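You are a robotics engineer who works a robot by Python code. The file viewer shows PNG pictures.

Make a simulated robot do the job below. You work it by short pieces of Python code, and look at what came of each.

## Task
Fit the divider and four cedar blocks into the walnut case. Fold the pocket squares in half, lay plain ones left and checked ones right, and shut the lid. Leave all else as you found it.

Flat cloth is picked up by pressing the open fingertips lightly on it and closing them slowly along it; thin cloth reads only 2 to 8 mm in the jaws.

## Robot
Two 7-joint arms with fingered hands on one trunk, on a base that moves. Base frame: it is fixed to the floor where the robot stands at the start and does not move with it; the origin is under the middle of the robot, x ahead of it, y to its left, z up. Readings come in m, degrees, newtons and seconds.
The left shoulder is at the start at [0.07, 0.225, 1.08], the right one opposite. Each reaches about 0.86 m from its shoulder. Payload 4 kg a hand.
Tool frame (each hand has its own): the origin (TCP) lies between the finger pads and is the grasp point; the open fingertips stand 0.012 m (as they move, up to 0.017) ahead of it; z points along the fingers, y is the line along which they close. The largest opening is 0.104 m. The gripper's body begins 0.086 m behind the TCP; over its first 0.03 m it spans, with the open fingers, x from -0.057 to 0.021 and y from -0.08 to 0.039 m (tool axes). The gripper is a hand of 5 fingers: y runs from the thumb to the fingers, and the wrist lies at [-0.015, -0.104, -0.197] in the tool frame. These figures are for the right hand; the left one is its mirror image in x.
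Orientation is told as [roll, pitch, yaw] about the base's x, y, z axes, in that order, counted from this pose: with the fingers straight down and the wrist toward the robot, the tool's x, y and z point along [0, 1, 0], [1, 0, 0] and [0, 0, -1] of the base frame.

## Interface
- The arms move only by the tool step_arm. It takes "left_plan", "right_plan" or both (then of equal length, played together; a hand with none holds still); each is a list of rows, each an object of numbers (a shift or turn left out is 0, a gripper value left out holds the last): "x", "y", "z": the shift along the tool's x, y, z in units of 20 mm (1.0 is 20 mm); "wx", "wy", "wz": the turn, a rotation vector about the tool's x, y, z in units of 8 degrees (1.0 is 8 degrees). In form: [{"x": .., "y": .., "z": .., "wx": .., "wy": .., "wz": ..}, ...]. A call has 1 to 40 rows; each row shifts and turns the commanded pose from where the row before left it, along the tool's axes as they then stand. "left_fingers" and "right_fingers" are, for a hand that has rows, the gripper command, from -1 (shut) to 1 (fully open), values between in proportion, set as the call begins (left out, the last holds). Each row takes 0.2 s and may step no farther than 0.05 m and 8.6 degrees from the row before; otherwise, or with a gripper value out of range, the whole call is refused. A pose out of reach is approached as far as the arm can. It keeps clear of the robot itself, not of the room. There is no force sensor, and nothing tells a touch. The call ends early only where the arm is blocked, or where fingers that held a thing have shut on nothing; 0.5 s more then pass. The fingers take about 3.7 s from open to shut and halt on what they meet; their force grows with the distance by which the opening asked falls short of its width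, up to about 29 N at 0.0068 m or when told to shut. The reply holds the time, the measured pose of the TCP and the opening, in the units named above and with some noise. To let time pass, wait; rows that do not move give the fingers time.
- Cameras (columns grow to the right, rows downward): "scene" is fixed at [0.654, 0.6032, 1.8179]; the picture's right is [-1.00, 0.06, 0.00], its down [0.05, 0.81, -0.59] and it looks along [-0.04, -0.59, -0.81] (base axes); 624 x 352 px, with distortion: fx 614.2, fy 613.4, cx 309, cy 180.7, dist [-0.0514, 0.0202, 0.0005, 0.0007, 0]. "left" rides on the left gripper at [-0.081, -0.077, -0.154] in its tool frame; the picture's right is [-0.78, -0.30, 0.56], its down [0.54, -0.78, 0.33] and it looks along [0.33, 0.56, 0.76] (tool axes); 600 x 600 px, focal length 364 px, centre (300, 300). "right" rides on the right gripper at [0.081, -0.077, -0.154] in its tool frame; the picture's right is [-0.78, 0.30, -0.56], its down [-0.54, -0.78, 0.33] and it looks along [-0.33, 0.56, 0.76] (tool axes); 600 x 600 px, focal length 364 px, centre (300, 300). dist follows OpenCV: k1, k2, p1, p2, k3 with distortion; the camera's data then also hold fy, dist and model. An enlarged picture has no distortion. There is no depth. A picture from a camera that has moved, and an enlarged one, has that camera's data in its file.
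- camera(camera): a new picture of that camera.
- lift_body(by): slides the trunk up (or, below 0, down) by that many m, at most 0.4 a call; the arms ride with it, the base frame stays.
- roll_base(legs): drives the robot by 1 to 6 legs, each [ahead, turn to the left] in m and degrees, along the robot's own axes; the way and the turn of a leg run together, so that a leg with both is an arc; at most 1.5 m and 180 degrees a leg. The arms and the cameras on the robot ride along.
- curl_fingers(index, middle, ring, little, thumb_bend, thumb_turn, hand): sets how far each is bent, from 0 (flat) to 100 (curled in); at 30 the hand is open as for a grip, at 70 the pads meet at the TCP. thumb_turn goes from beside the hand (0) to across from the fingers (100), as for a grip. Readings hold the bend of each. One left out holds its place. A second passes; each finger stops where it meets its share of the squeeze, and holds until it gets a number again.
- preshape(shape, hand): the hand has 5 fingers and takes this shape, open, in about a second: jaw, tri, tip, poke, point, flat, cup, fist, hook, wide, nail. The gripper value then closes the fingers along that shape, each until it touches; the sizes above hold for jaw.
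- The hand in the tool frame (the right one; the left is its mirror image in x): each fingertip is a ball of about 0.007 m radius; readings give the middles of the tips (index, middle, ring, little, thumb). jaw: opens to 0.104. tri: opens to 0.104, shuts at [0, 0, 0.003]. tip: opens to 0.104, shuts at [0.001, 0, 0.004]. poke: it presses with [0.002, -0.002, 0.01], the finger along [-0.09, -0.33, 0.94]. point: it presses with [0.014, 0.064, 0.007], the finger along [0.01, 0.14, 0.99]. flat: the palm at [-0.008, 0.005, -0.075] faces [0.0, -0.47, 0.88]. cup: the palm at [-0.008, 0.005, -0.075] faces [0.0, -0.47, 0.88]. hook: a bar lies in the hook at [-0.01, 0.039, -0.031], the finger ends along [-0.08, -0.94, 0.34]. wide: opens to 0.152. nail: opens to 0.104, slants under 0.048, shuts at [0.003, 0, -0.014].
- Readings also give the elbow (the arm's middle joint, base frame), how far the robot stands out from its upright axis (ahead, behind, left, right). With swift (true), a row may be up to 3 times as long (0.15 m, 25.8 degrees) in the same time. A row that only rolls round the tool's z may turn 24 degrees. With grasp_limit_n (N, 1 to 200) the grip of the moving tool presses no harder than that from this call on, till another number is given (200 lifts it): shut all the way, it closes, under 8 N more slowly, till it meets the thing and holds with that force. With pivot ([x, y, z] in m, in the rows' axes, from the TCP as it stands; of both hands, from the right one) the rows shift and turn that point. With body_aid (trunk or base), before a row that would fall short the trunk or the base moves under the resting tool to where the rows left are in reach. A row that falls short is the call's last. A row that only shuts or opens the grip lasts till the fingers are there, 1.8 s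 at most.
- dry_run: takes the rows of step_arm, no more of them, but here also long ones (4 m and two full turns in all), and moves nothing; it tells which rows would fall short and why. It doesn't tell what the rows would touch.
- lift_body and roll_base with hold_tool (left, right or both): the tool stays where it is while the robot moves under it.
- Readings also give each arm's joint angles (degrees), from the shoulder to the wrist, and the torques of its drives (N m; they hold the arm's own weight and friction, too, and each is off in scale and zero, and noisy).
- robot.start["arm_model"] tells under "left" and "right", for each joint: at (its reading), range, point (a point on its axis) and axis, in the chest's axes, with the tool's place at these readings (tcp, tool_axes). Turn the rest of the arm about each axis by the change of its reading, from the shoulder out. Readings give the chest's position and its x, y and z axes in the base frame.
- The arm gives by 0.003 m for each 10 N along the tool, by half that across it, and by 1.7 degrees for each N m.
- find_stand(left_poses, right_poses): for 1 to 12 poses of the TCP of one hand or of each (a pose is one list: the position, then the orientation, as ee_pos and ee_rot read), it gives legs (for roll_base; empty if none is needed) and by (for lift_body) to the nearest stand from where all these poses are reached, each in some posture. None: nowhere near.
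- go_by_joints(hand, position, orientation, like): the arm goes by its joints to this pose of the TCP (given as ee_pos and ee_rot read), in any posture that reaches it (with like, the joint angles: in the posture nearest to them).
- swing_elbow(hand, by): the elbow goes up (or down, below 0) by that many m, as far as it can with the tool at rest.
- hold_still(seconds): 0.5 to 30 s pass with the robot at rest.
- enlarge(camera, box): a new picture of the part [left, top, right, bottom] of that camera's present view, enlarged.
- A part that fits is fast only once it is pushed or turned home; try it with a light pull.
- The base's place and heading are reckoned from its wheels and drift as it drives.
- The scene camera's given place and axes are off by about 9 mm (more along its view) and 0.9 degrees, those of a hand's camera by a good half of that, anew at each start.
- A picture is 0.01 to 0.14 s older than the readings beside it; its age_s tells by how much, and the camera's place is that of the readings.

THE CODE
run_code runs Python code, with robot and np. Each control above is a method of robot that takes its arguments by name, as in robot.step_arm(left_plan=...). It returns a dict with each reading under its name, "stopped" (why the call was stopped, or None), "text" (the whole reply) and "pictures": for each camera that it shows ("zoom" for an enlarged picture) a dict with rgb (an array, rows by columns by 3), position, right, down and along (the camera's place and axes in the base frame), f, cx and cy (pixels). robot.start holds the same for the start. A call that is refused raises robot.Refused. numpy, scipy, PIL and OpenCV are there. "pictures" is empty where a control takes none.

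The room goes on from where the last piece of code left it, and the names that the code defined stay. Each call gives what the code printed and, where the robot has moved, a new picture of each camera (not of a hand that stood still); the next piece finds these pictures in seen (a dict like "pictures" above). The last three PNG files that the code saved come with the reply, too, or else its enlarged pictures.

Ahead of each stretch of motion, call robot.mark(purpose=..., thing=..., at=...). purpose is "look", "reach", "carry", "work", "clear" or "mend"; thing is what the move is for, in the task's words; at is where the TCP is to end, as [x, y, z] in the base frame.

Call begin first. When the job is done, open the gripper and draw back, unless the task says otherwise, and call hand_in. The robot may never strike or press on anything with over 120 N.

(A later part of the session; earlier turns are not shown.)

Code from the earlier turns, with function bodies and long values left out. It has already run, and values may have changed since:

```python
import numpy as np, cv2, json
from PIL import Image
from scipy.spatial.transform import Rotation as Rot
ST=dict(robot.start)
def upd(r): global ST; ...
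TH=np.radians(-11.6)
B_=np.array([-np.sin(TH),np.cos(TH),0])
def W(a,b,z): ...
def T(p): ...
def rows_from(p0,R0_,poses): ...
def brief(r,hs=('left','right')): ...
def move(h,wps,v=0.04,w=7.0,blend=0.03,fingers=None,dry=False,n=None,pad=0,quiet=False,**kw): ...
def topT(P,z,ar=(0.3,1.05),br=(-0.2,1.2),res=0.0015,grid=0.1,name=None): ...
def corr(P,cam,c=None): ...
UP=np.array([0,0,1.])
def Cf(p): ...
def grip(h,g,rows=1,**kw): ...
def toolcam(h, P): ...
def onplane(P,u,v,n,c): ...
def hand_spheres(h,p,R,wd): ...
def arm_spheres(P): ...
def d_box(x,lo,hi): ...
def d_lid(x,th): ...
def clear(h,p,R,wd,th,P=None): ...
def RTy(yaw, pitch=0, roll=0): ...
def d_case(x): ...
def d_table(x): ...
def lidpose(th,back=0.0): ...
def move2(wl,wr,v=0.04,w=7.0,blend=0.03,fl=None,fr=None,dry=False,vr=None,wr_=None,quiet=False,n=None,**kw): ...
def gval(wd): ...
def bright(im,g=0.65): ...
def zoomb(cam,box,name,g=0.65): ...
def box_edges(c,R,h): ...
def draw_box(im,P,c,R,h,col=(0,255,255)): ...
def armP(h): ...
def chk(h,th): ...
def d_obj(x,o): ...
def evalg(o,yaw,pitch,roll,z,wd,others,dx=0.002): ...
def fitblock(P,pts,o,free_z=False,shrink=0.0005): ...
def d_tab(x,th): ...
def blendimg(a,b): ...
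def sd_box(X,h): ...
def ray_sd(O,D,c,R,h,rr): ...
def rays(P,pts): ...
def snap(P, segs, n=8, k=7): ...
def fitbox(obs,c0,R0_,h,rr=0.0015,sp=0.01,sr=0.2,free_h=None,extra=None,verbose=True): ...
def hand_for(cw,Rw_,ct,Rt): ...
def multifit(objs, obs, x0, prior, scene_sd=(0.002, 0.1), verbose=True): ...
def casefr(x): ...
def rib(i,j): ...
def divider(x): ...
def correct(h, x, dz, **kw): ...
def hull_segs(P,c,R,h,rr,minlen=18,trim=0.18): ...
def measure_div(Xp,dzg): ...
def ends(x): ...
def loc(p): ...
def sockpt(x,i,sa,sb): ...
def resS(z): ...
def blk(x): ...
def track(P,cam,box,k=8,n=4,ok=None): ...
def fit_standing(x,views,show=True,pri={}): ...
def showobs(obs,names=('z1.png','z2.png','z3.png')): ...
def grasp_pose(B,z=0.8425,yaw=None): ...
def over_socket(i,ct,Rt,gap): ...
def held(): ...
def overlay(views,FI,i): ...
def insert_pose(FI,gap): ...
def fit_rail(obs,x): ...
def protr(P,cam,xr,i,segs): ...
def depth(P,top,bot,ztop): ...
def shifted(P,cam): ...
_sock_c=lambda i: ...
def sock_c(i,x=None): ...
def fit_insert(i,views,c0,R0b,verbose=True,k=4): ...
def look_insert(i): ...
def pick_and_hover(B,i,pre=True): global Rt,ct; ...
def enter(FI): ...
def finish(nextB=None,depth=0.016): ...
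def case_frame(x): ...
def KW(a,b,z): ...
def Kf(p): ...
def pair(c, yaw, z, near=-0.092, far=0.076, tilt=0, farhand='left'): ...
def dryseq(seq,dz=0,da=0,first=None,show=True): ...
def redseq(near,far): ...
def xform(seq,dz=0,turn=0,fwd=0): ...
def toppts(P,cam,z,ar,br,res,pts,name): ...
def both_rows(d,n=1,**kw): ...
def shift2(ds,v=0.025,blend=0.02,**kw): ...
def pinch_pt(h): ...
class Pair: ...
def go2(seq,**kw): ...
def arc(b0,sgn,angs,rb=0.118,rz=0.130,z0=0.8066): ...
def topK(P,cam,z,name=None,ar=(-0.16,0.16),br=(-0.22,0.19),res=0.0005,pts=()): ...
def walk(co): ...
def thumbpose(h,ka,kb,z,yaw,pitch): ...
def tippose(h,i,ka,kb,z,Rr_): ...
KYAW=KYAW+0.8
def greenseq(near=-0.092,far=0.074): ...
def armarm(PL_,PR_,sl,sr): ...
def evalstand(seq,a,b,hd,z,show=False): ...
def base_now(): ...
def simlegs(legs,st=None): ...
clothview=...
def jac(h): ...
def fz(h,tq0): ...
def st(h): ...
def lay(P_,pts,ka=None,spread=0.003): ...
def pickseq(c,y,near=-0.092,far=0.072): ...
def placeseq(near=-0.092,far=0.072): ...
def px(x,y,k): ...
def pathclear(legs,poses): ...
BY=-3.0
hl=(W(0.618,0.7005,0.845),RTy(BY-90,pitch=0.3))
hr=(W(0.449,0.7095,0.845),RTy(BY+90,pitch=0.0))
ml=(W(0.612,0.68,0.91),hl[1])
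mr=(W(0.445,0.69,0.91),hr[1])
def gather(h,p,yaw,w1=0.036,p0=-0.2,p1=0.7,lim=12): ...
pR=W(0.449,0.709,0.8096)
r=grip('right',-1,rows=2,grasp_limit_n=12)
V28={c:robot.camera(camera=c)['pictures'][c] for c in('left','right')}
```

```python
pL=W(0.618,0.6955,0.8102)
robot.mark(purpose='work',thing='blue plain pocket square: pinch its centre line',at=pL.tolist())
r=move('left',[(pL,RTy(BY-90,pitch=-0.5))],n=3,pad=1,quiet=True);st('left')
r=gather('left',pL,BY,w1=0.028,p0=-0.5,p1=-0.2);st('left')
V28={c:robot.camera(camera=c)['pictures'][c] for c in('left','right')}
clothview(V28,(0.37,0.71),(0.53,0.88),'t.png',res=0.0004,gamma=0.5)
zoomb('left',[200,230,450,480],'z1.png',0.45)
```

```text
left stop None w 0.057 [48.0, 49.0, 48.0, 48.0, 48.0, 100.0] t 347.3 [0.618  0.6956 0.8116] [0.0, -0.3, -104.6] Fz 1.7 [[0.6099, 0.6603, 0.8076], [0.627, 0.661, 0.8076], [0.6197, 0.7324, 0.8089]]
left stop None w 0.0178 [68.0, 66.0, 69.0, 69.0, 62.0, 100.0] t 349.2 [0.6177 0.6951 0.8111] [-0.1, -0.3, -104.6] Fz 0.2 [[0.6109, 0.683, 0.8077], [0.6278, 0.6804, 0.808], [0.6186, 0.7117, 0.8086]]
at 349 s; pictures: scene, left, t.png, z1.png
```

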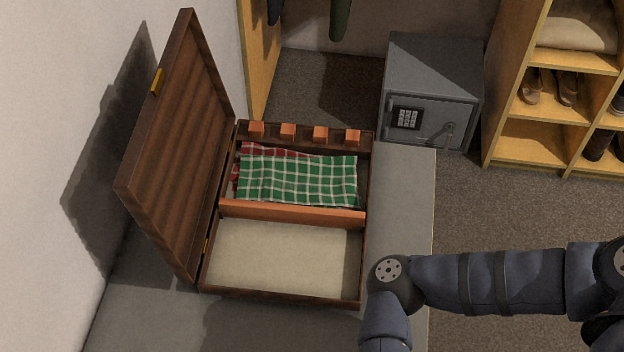

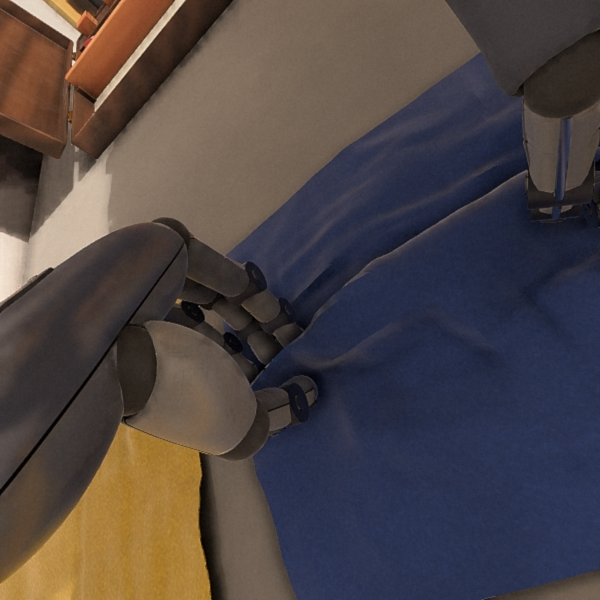

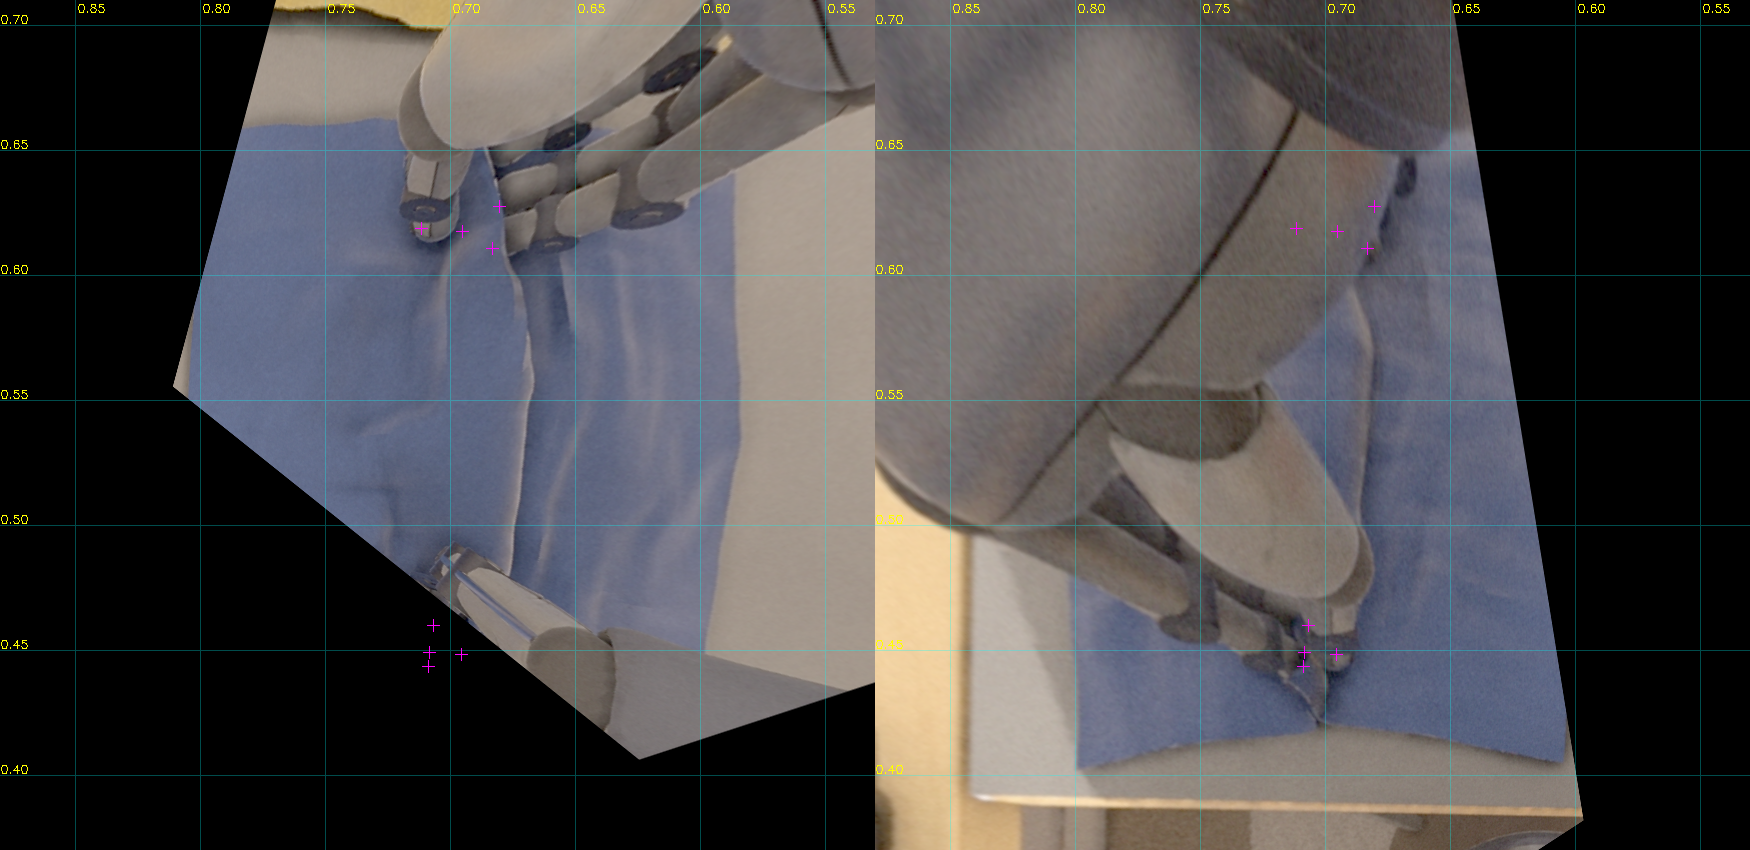

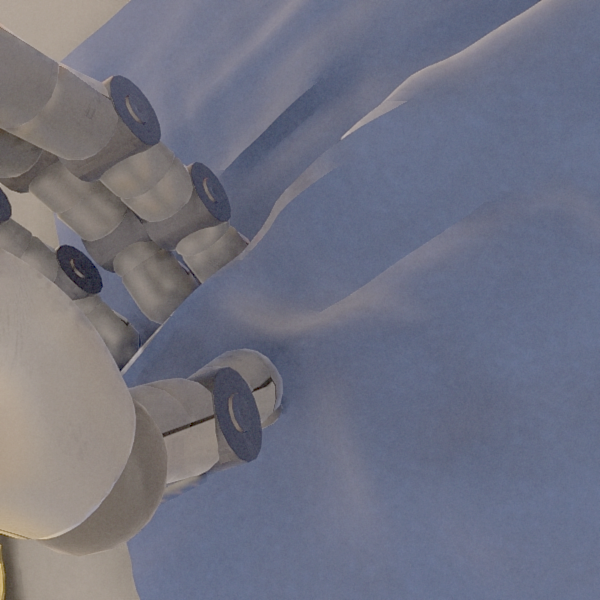

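```python
r=grip('left',-1,rows=2,grasp_limit_n=12);st('left')
V28={c:robot.camera(camera=c)['pictures'][c] for c in('left','right')}
clothview(V28,(0.37,0.71),(0.53,0.88),'t.png',res=0.0004,gamma=0.5)
PP=Pair(0.092)
y0=np.degrees(np.arctan2(PP.F[1,0],PP.F[0,0])-TH);print(np.round(T(PP.o),4),y0,{h:np.round(PP.rel[h][0],4) for h in PP.rel})
seq=[PP.at(PP.o+UP*0.04,y0,spread=0.001),PP.at(PP.o+UP*0.115-B_*0.02,y0+1,spread=0.002),PP.at(W(0.54,0.52,0.955),KYAW,spread=0.003)]
r=go2(seq,dry=True,v=0.024,blend=0.05)
```

```text
left stop None w 0.0082 [70.0, 70.0, 71.0, 71.0, 66.0, 100.0] t 350.3 [0.6175 0.6955 0.8111] [-0.1, -0.2, -104.6] Fz -0.5 [[0.6111, 0.6895, 0.8076], [0.6284, 0.6868, 0.8081], [0.6167, 0.7023, 0.8098]]
[0.5408 0.6983 0.8115] -2.246712967419327 {'left': array([ 0.0767,  0.0002, -0.0004]), 'right': array([-0.0919,  0.0067,  0.0004])}
13 every row is in reach
left fingertips at the last pose, as now bent (base frame): [[0.703, 0.381, 0.951], [0.72, 0.376, 0.951], [0.737, 0.377, 0.954], [0.751, 0.372, 0.966], [0.711, 0.394, 0.953]]
right fingertips at the last pose, as now bent (base frame): [[0.536, 0.426, 0.95], [0.553, 0.421, 0.95], [0.569, 0.419, 0.953], [0.583, 0.418, 0.965], [0.539, 0.412, 0.949]]
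at 350 s; pictures: scene, left, t.png
```

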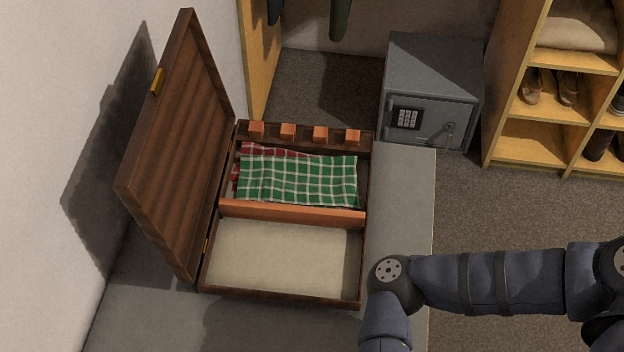

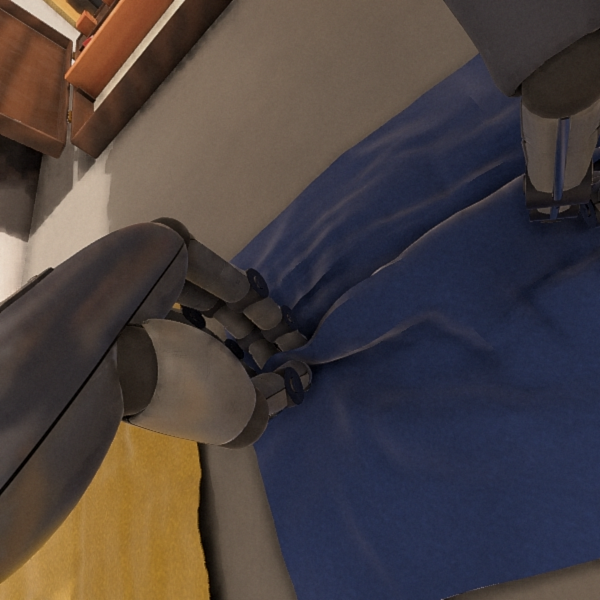

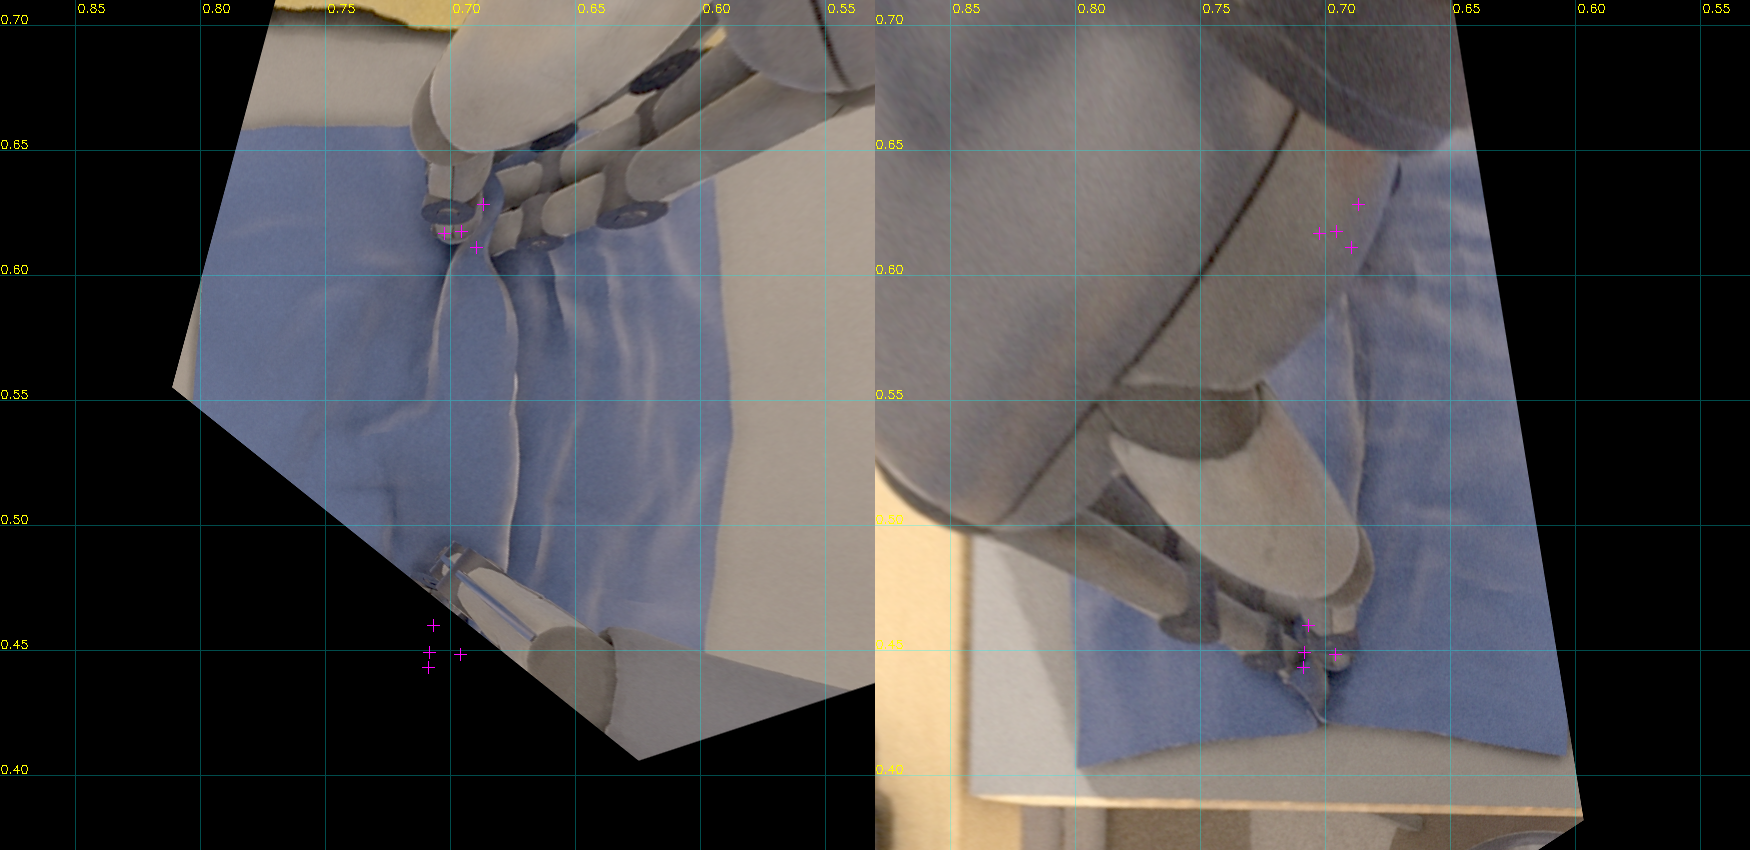

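```python
robot.mark(purpose='carry',thing='blue plain pocket square',at=KW(0.08,0.047,0.828).tolist())
r=go2(seq,v=0.024,blend=0.05,fl=-1,fr=-1)
if not r['stopped']:
    r=upd(robot.roll_base(legs=[[0.105,0]]));print(r['stopped'],base_now());brief(r)
V29={c:robot.camera(camera=c)['pictures'][c] for c in('scene','left','right')}
Image.fromarray(np.hstack([bright(V29['left']['rgb'],0.5),bright(V29['right']['rgb'],0.5)])).save('h.png')
Image.fromarray(np.hstack([topK(V29['left'],'left',0.8525,br=(-0.25,0.25),ar=(-0.18,0.18)),topK(V29['left'],'left',0.836,br=(-0.25,0.25),ar=(-0.18,0.18))])).save('k.png')
```

```text
left pos [0.7109 0.3865 0.9539] T [0.6187 0.5216 0.9539] rot [0.0, -0.4, -101.6] w 0.0034 q [87.1, 48.5, -81.1, 112.4, 98.9, -60.4, -13.3] elb [0.726, 0.794, 1.113]
right pos [0.5422 0.4248 0.9529] T [0.4457 0.5251 0.9529] rot [0.0, -0.6, 78.5] w 0.0 q [80.5, 26.3, -75.1, 126.8, 93.0, -66.2, -5.6] elb [0.429, 0.034, 1.076]
stopped None clock 353.4 chest [0.2519, 0.516, 1.1214] base [0.2521, 0.5171, -26.1]
None (np.float64(0.23924390295676573), np.float64(0.5348304449991732), np.float64(-14.9))
left pos [0.8024 0.3385 0.953 ] T [0.7179 0.4929 0.953 ] rot [-0.1, -0.4, -101.9] w 0.0034 q [87.0, 48.6, -81.0, 112.5, 98.9, -60.3, -13.4] elb [0.819, 0.747, 1.112]
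right pos [0.6343 0.3779 0.9523] T [0.5454 0.4977 0.9523] rot [0.1, -0.6, 78.1] w 0.0 q [80.5, 26.2, -75.1, 126.7, 92.9, -66.2, -5.6] elb [0.518, -0.011, 1.076]
stopped None clock 355.2 chest [0.3446, 0.4704, 1.1214] base [0.3419, 0.4758, -26.5]
at 356 s; pictures: scene, right, left, h.png, k.png
```

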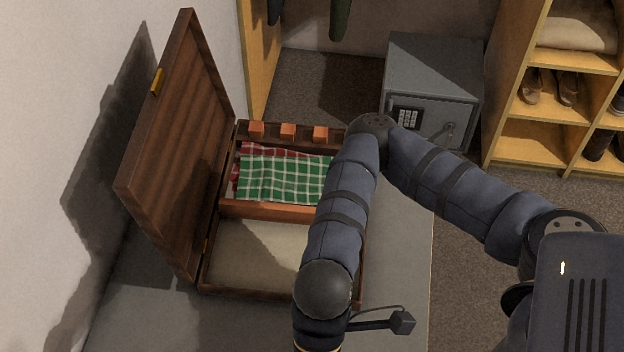

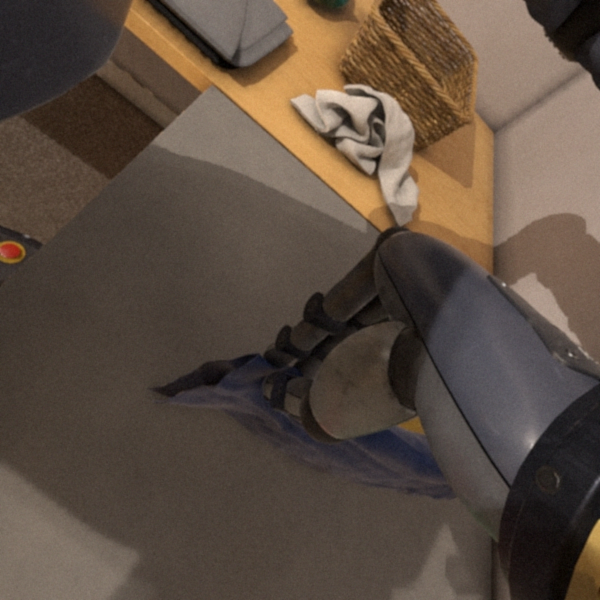

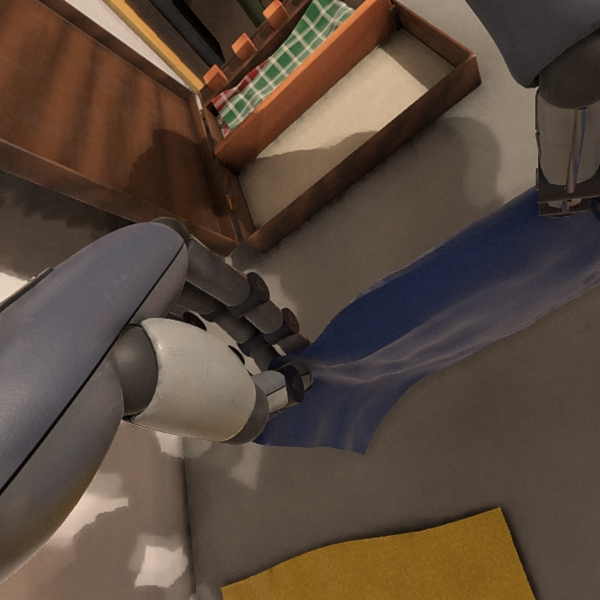

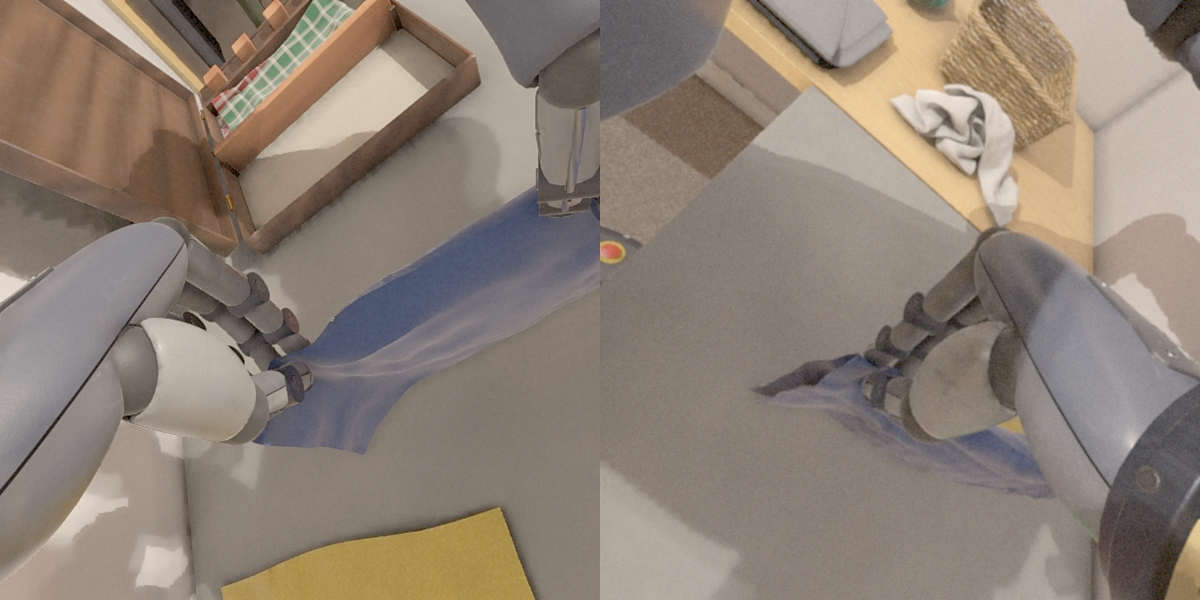

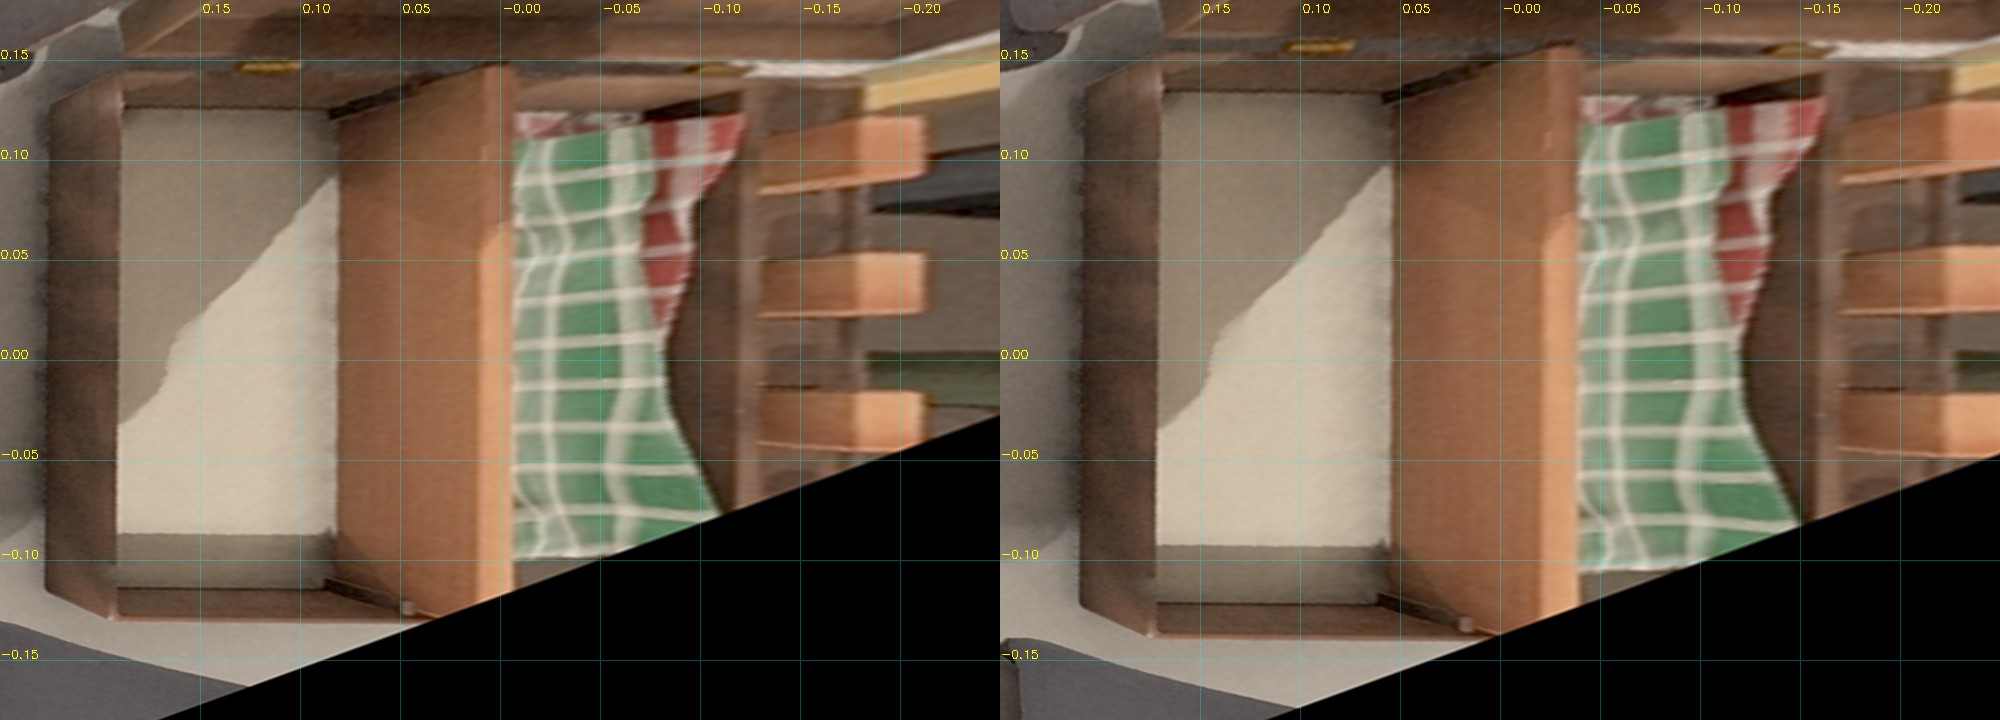

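```python
KO=KW(0.008,0.002,0);KYAW-=0.3;KR=Rot.from_euler('z',TH+np.radians(KYAW)).as_matrix();H0=KW(0.149,0,0.8385);AC=KR[:,0].copy();BC=KR[:,1].copy()
def dcase(x):
    k=Kf(x)
    return min(d_box(k,[-0.142,-0.008,0.8],[0.142,0.008,0.853]),d_box(k,[-0.149,0.168,0.8],[0.149,0.175,0.836]),d_box(k,[0.142,-0.22,0.8],[0.149,0.175,0.838]),d_box(k,[-0.149,-0.22,0.8],[-0.142,0.175,0.836]))
def cl2(s,wd=0.005):
    return [(round(min(dcase(c)-r for c,r in hand_spheres(h,p,R,wd)),3),round(min(d_lid(c,100)-r for c,r in hand_spheres(h,p,R,wd)),3)) for h,(p,R) in zip(('left','right'),s)]
seq=lay(PP,[(0.26,0.94,0),(0.19,0.897,6),(0.136,0.867,7),(0.091,0.841,4),(0.066,0.829,-1)],ka=0.0)
for s in seq+lay(PP,[(0.056,0.827,-4),(0.05,0.827,-8)],ka=0.0): print(cl2(s),cl2(s,0.018))
r=go2(seq,dry=True,v=0.022,blend=0.03)
if 'every row' in r['text']:
    r=go2(seq,v=0.022,blend=0.03)
    V30={c:robot.camera(camera=c)['pictures'][c] for c in('scene','left','right')}
    Image.fromarray(np.hstack([bright(V30['left']['rgb'],0.5),bright(V30['right']['rgb'],0.5)])).save('h.png')
    Image.fromarray(np.hstack([topK(V30[c],c,0.81,br=(-0.05,0.22),ar=(-0.18,0.18)) for c in('left','right','scene')])).save('k.png')
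```

```text
[(np.float64(0.114), np.float64(0.062)), (np.float64(0.124), np.float64(0.227))] [(np.float64(0.113), np.float64(0.061)), (np.float64(0.119), np.float64(0.227))]
[(np.float64(0.049), np.float64(0.033)), (np.float64(0.052), np.float64(0.204))] [(np.float64(0.048), np.float64(0.033)), (np.float64(0.051), np.float64(0.205))]
[(np.float64(0.029), np.float64(0.038)), (np.float64(0.026), np.float64(0.197))] [(np.float64(0.026), np.float64(0.038)), (np.float64(0.025), np.float64(0.197))]
[(np.float64(0.02), np.float64(0.024)), (np.float64(0.034), np.float64(0.193))] [(np.float64(0.02), np.float64(0.024)), (np.float64(0.031), np.float64(0.193))]
[(np.float64(0.008), np.float64(0.021)), (np.float64(0.025), np.float64(0.192))] [(np.float64(0.007), np.float64(0.021)), (np.float64(0.023), np.float64(0.192))]
[(np.float64(0.001), np.float64(0.021)), (np.float64(0.019), np.float64(0.192))] [(np.float64(0.001), np.float64(0.021)), (np.float64(0.016), np.float64(0.192))]
[(np.float64(0.001), np.float64(0.021)), (np.float64(0.016), np.float64(0.192))] [(np.float64(0.0), np.float64(0.021)), (np.float64(0.012), np.float64(0.192))]
19 every row is in reach
left fingertips at the last pose, as now bent (base frame): [[0.733, -0.002, 0.826], [0.75, -0.004, 0.827], [0.768, -0.003, 0.83], [0.782, -0.008, 0.842], [0.741, 0.011, 0.828]]
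right fingertips at the last pose, as now bent (base frame): [[0.568, 0.044, 0.827], [0.584, 0.04, 0.827], [0.601, 0.038, 0.83], [0.615, 0.037, 0.842], [0.571, 0.03, 0.827]]
left pos [0.7407 0.004  0.8295] T [0.7248 0.1529 0.8295] rot [0.0, -1.2, -101.8] w 0.0034 q [77.6, -14.3, -87.6, 45.1, 90.5, -48.9, -21.0] elb [0.737, 0.414, 1.054]
right pos [0.5739 0.0431 0.8302] T [0.5535 0.1576 0.8302] rot [0.0, 0.5, 78.1] w 0.0 q [57.9, 72.6, -68.6, 108.3, 114.0, -73.3, -77.3] elb [0.26, -0.084, 1.065]
stopped None clock 360.5 chest [0.3432, 0.4707, 1.121] base [0.342, 0.4758, -26.5]
at 360 s; pictures: scene, right, left, h.png, k.png
```

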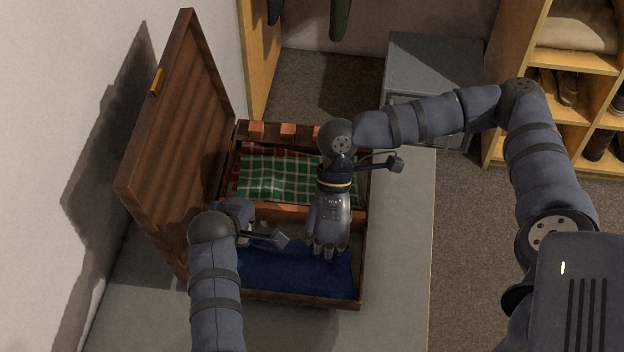

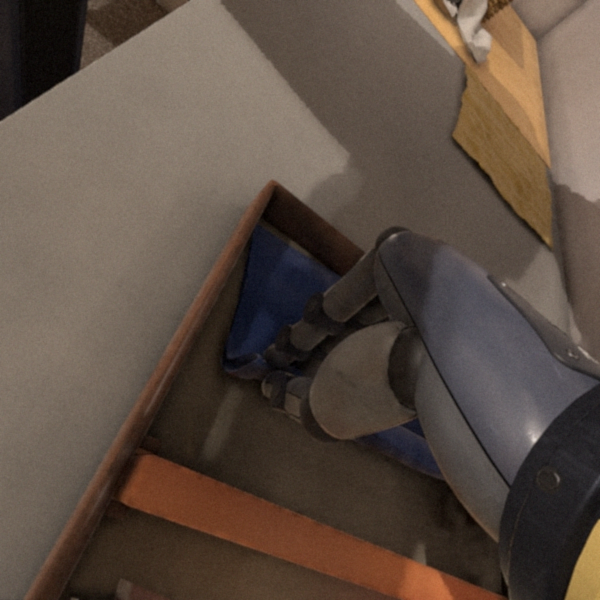

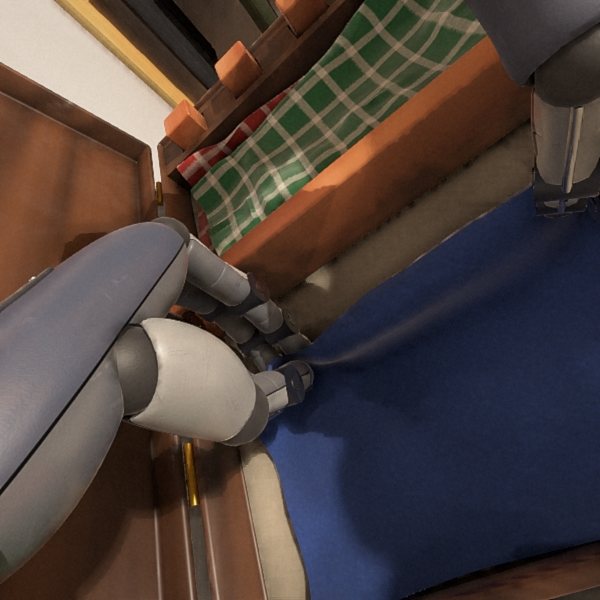

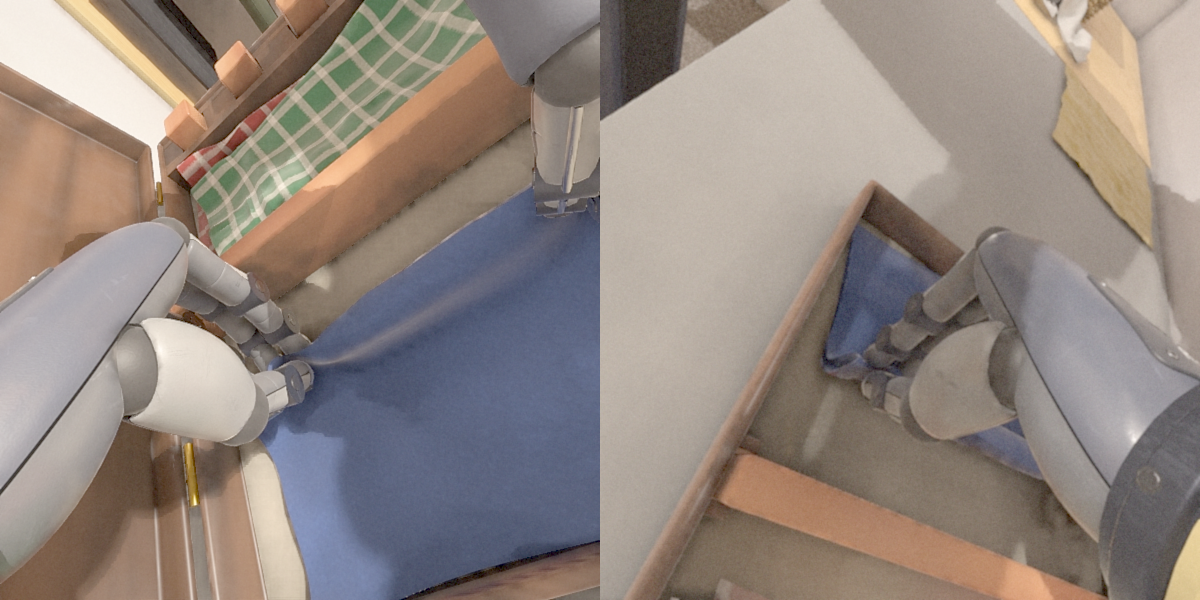

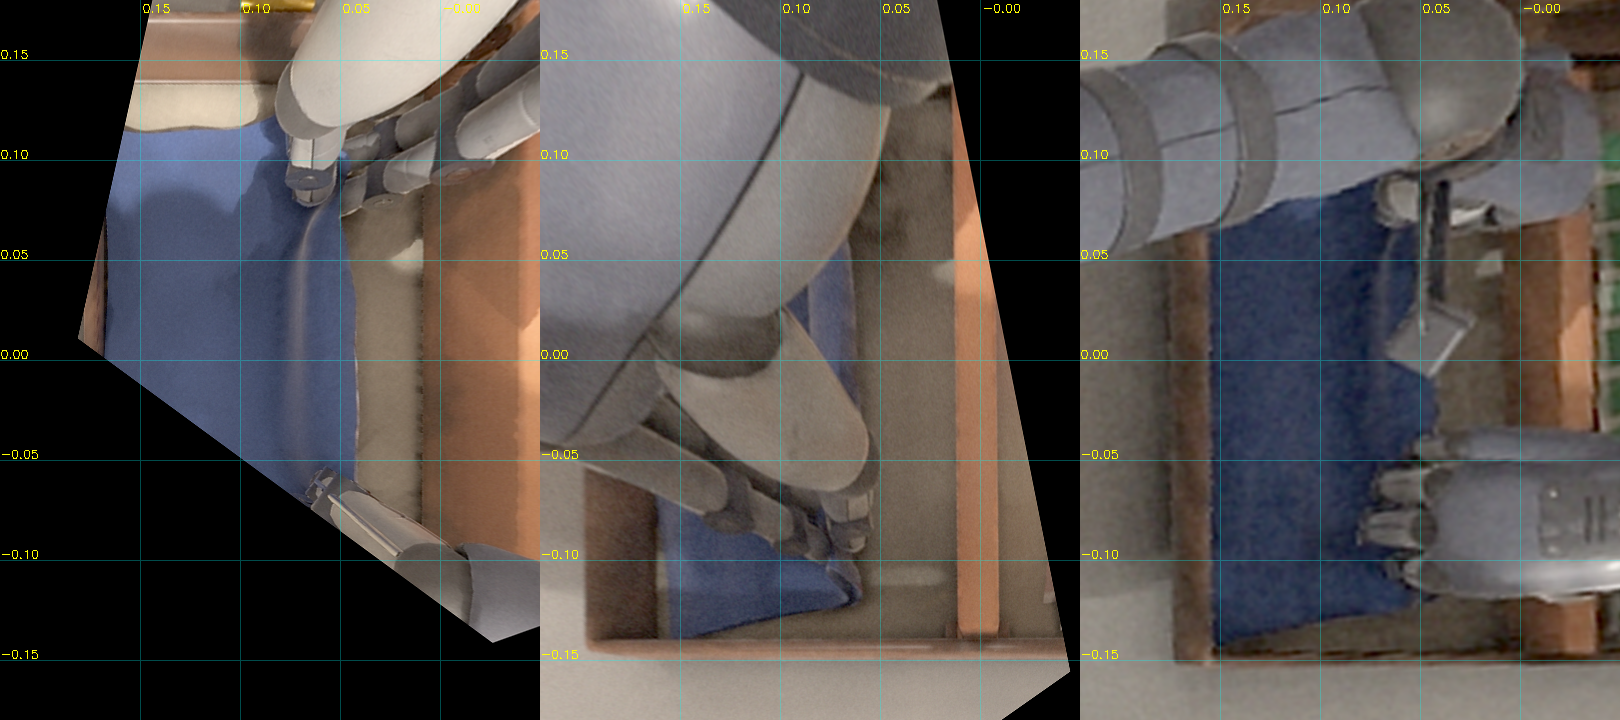

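```python
seq=lay(PP,[(0.058,0.827,-4)],ka=0.007)
print(cl2(seq[0]),cl2(seq[0],0.018))
r=go2(seq,n=3,quiet=True)
robot.mark(purpose='clear',thing='blue plain pocket square',at=KW(0.07,0.12,0.93).tolist())
r=upd(robot.step_arm(left_plan=[dict(x=0.)]*4,right_plan=[dict(x=0.)]*4,left_fingers=gval(0.018),right_fingers=gval(0.018),grasp_limit_n=15))
print(ST['left_gripper_width'],ST['right_gripper_width'])
seq=lay(PP,[(0.060,0.865,-4),(0.13,0.93,0)],ka=0.002)
r=go2(seq,v=0.025,blend=0.02)
V31={c:robot.camera(camera=c)['pictures'][c] for c in('scene','left','right')}
Image.fromarray(np.hstack([bright(V31['left']['rgb'],0.5),bright(V31['right']['rgb'],0.5)])).save('h.png')
Image.fromarray(np.hstack([topK(V31[c],c,0.81,br=(-0.05,0.22),ar=(-0.18,0.18)) for c in('left','right','scene')])).save('k.png')
```

```text
[(np.float64(0.003), np.float64(0.014)), (np.float64(0.021), np.float64(0.185))] [(np.float64(0.002), np.float64(0.014)), (np.float64(0.018), np.float64(0.185))]
0.0172 0.02
left pos [0.7567 0.0656 0.9291] T [0.7281 0.2164 0.9291] rot [0.0, -0.4, -101.7] w 0.0172 q [87.9, 0.1, -85.8, 67.5, 92.4, -56.0, -9.7] elb [0.793, 0.477, 1.111]
right pos [0.5882 0.1063 0.9308] T [0.5548 0.2224 0.9308] rot [0.1, -0.2, 78.2] w 0.02 q [69.4, 68.9, -64.5, 118.0, 117.8, -78.6, -58.1] elb [0.288, -0.089, 1.081]
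stopped None clock 364.9 chest [0.3433, 0.4706, 1.121] base [0.342, 0.4758, -26.5]
at 365 s; pictures: scene, right, left, h.png, k.png
```

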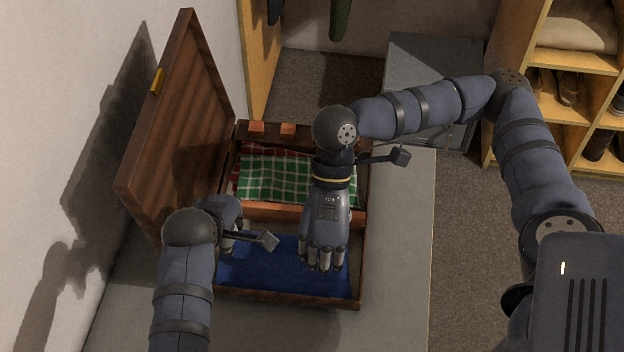

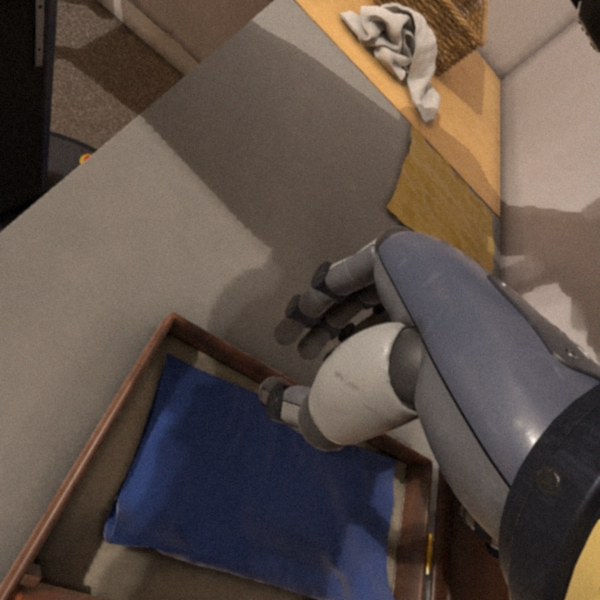

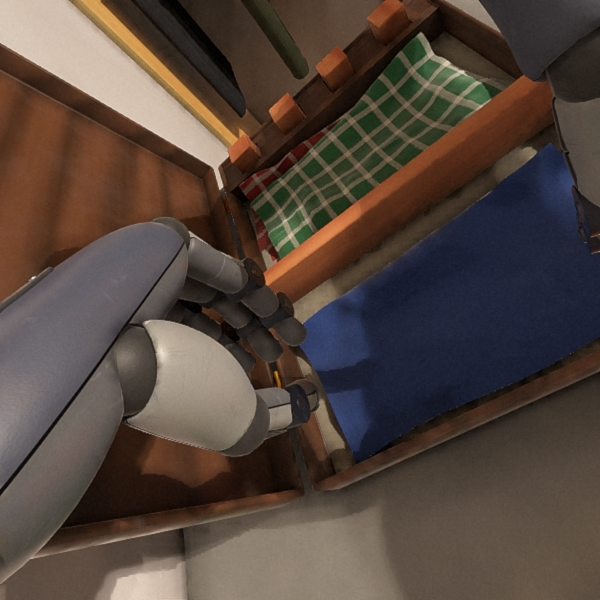

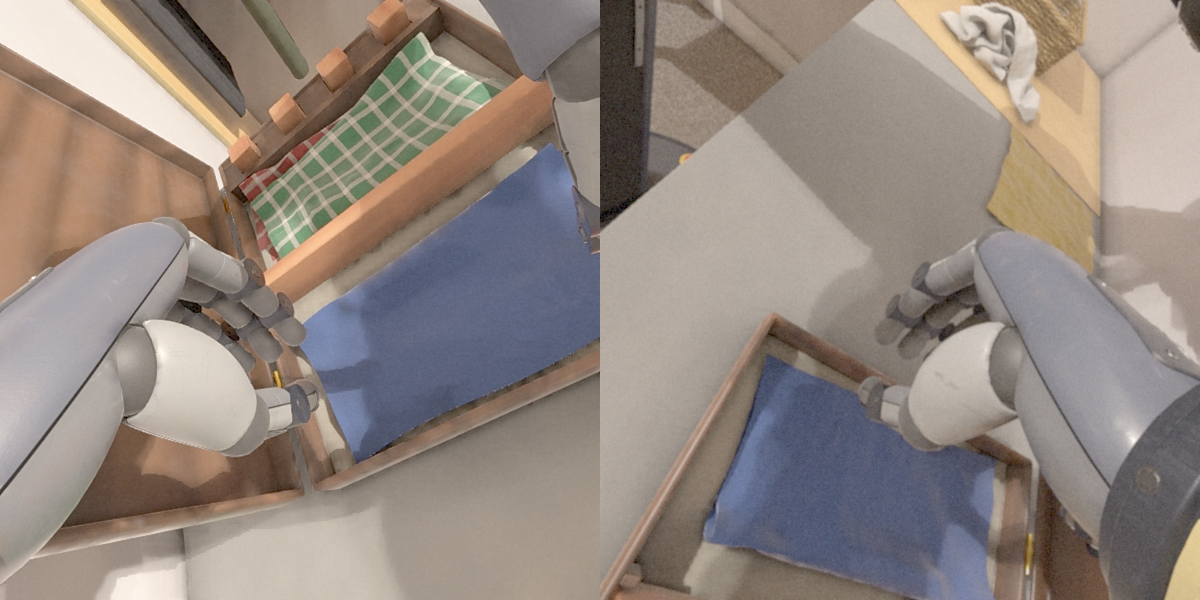

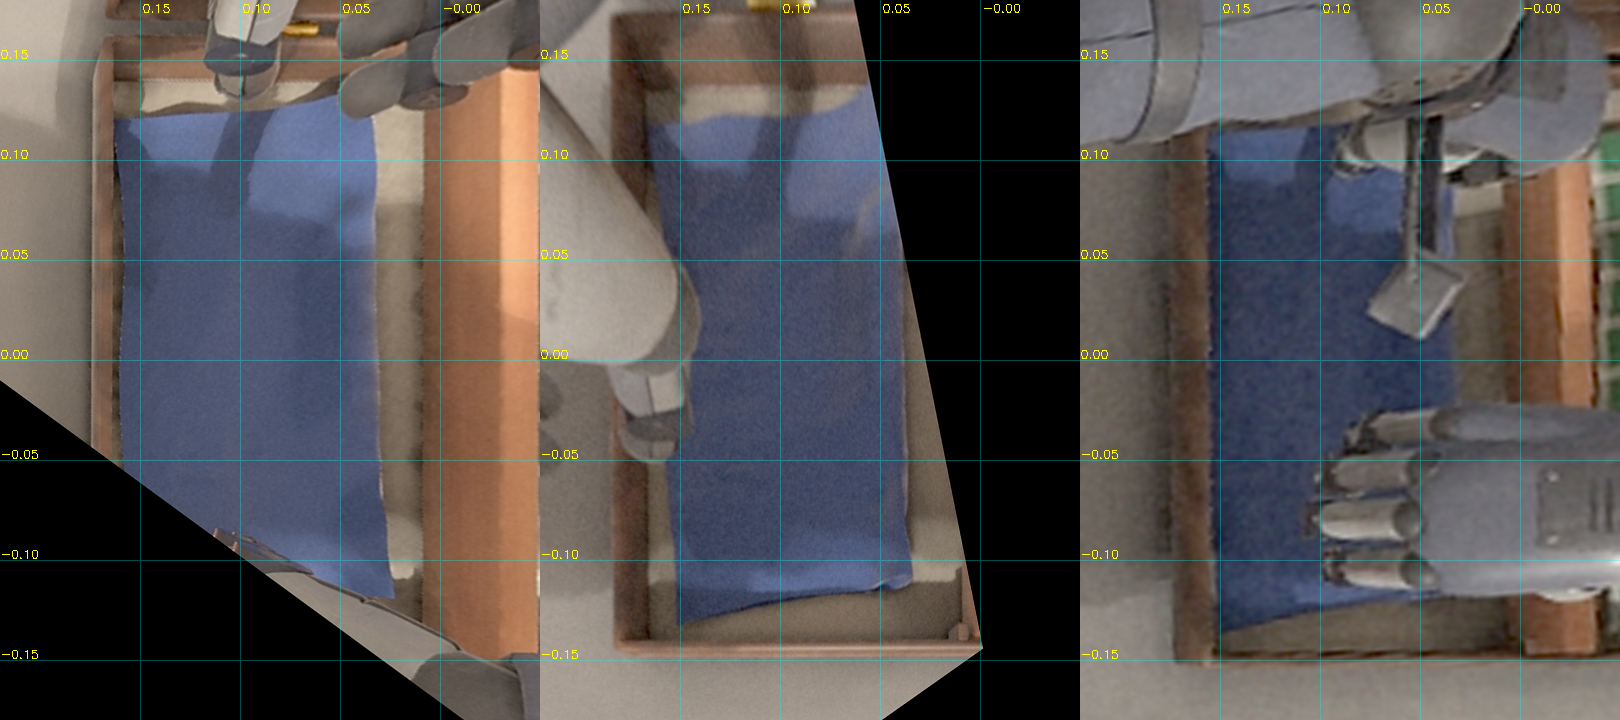

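```python
ims=[]
for V_,c in ((V29,'left'),(V30,'right'),(V31,'right')):
    P_=dict(V_[c]);P_['rgb']=bright(P_['rgb'],0.7)
    ims.append(topT(corr(P_,c),0.803,ar=(0.62,1.0),br=(0.52,0.88),res=0.0006,grid=0.05))
Image.fromarray(np.hstack(ims)).save('t.png')
YY=-3.0
hl=(W(0.888,0.694,0.845),RTy(YY-90,pitch=-0.5));hr=(W(0.726,0.704,0.845),RTy(YY+90,pitch=-0.2))
w1=pair(W(0.70,0.48,0),-1,0.95,-0.092,0.074);w2=pair(W(0.80,0.67,0),YY,0.91,-0.092,0.072)
r=go2([w1,w2,(hl,hr)],dry=True,blend=0.08,v=0.045)
for s in (w1,w2,(hl,hr)): print([clear(h,p,R,0.06,100) for h,(p,R) in zip(('left','right'),s)])
```

```text
14 every row is in reach
left fingertips at the last pose, as now bent (base frame): [[1.0, 0.487, 0.843], [1.017, 0.483, 0.842], [1.033, 0.479, 0.846], [1.047, 0.473, 0.858], [1.015, 0.518, 0.843]]
right fingertips at the last pose, as now bent (base frame): [[0.852, 0.56, 0.844], [0.868, 0.556, 0.843], [0.884, 0.552, 0.847], [0.898, 0.55, 0.859], [0.849, 0.527, 0.844]]
[{'hand_lid': 0.16, 'wall': 0.124, 'table': 0.136}, {'hand_lid': 0.21, 'wall': 0.293, 'table': 0.136}]
[{'hand_lid': 0.348, 'wall': 0.023, 'table': 0.097}, {'hand_lid': 0.289, 'wall': 0.194, 'table': 0.097}]
[{'hand_lid': 0.379, 'wall': 0.006, 'table': 0.032}, {'hand_lid': 0.307, 'wall': 0.176, 'table': 0.032}]
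at 365 s; pictures: scene, t.png
```

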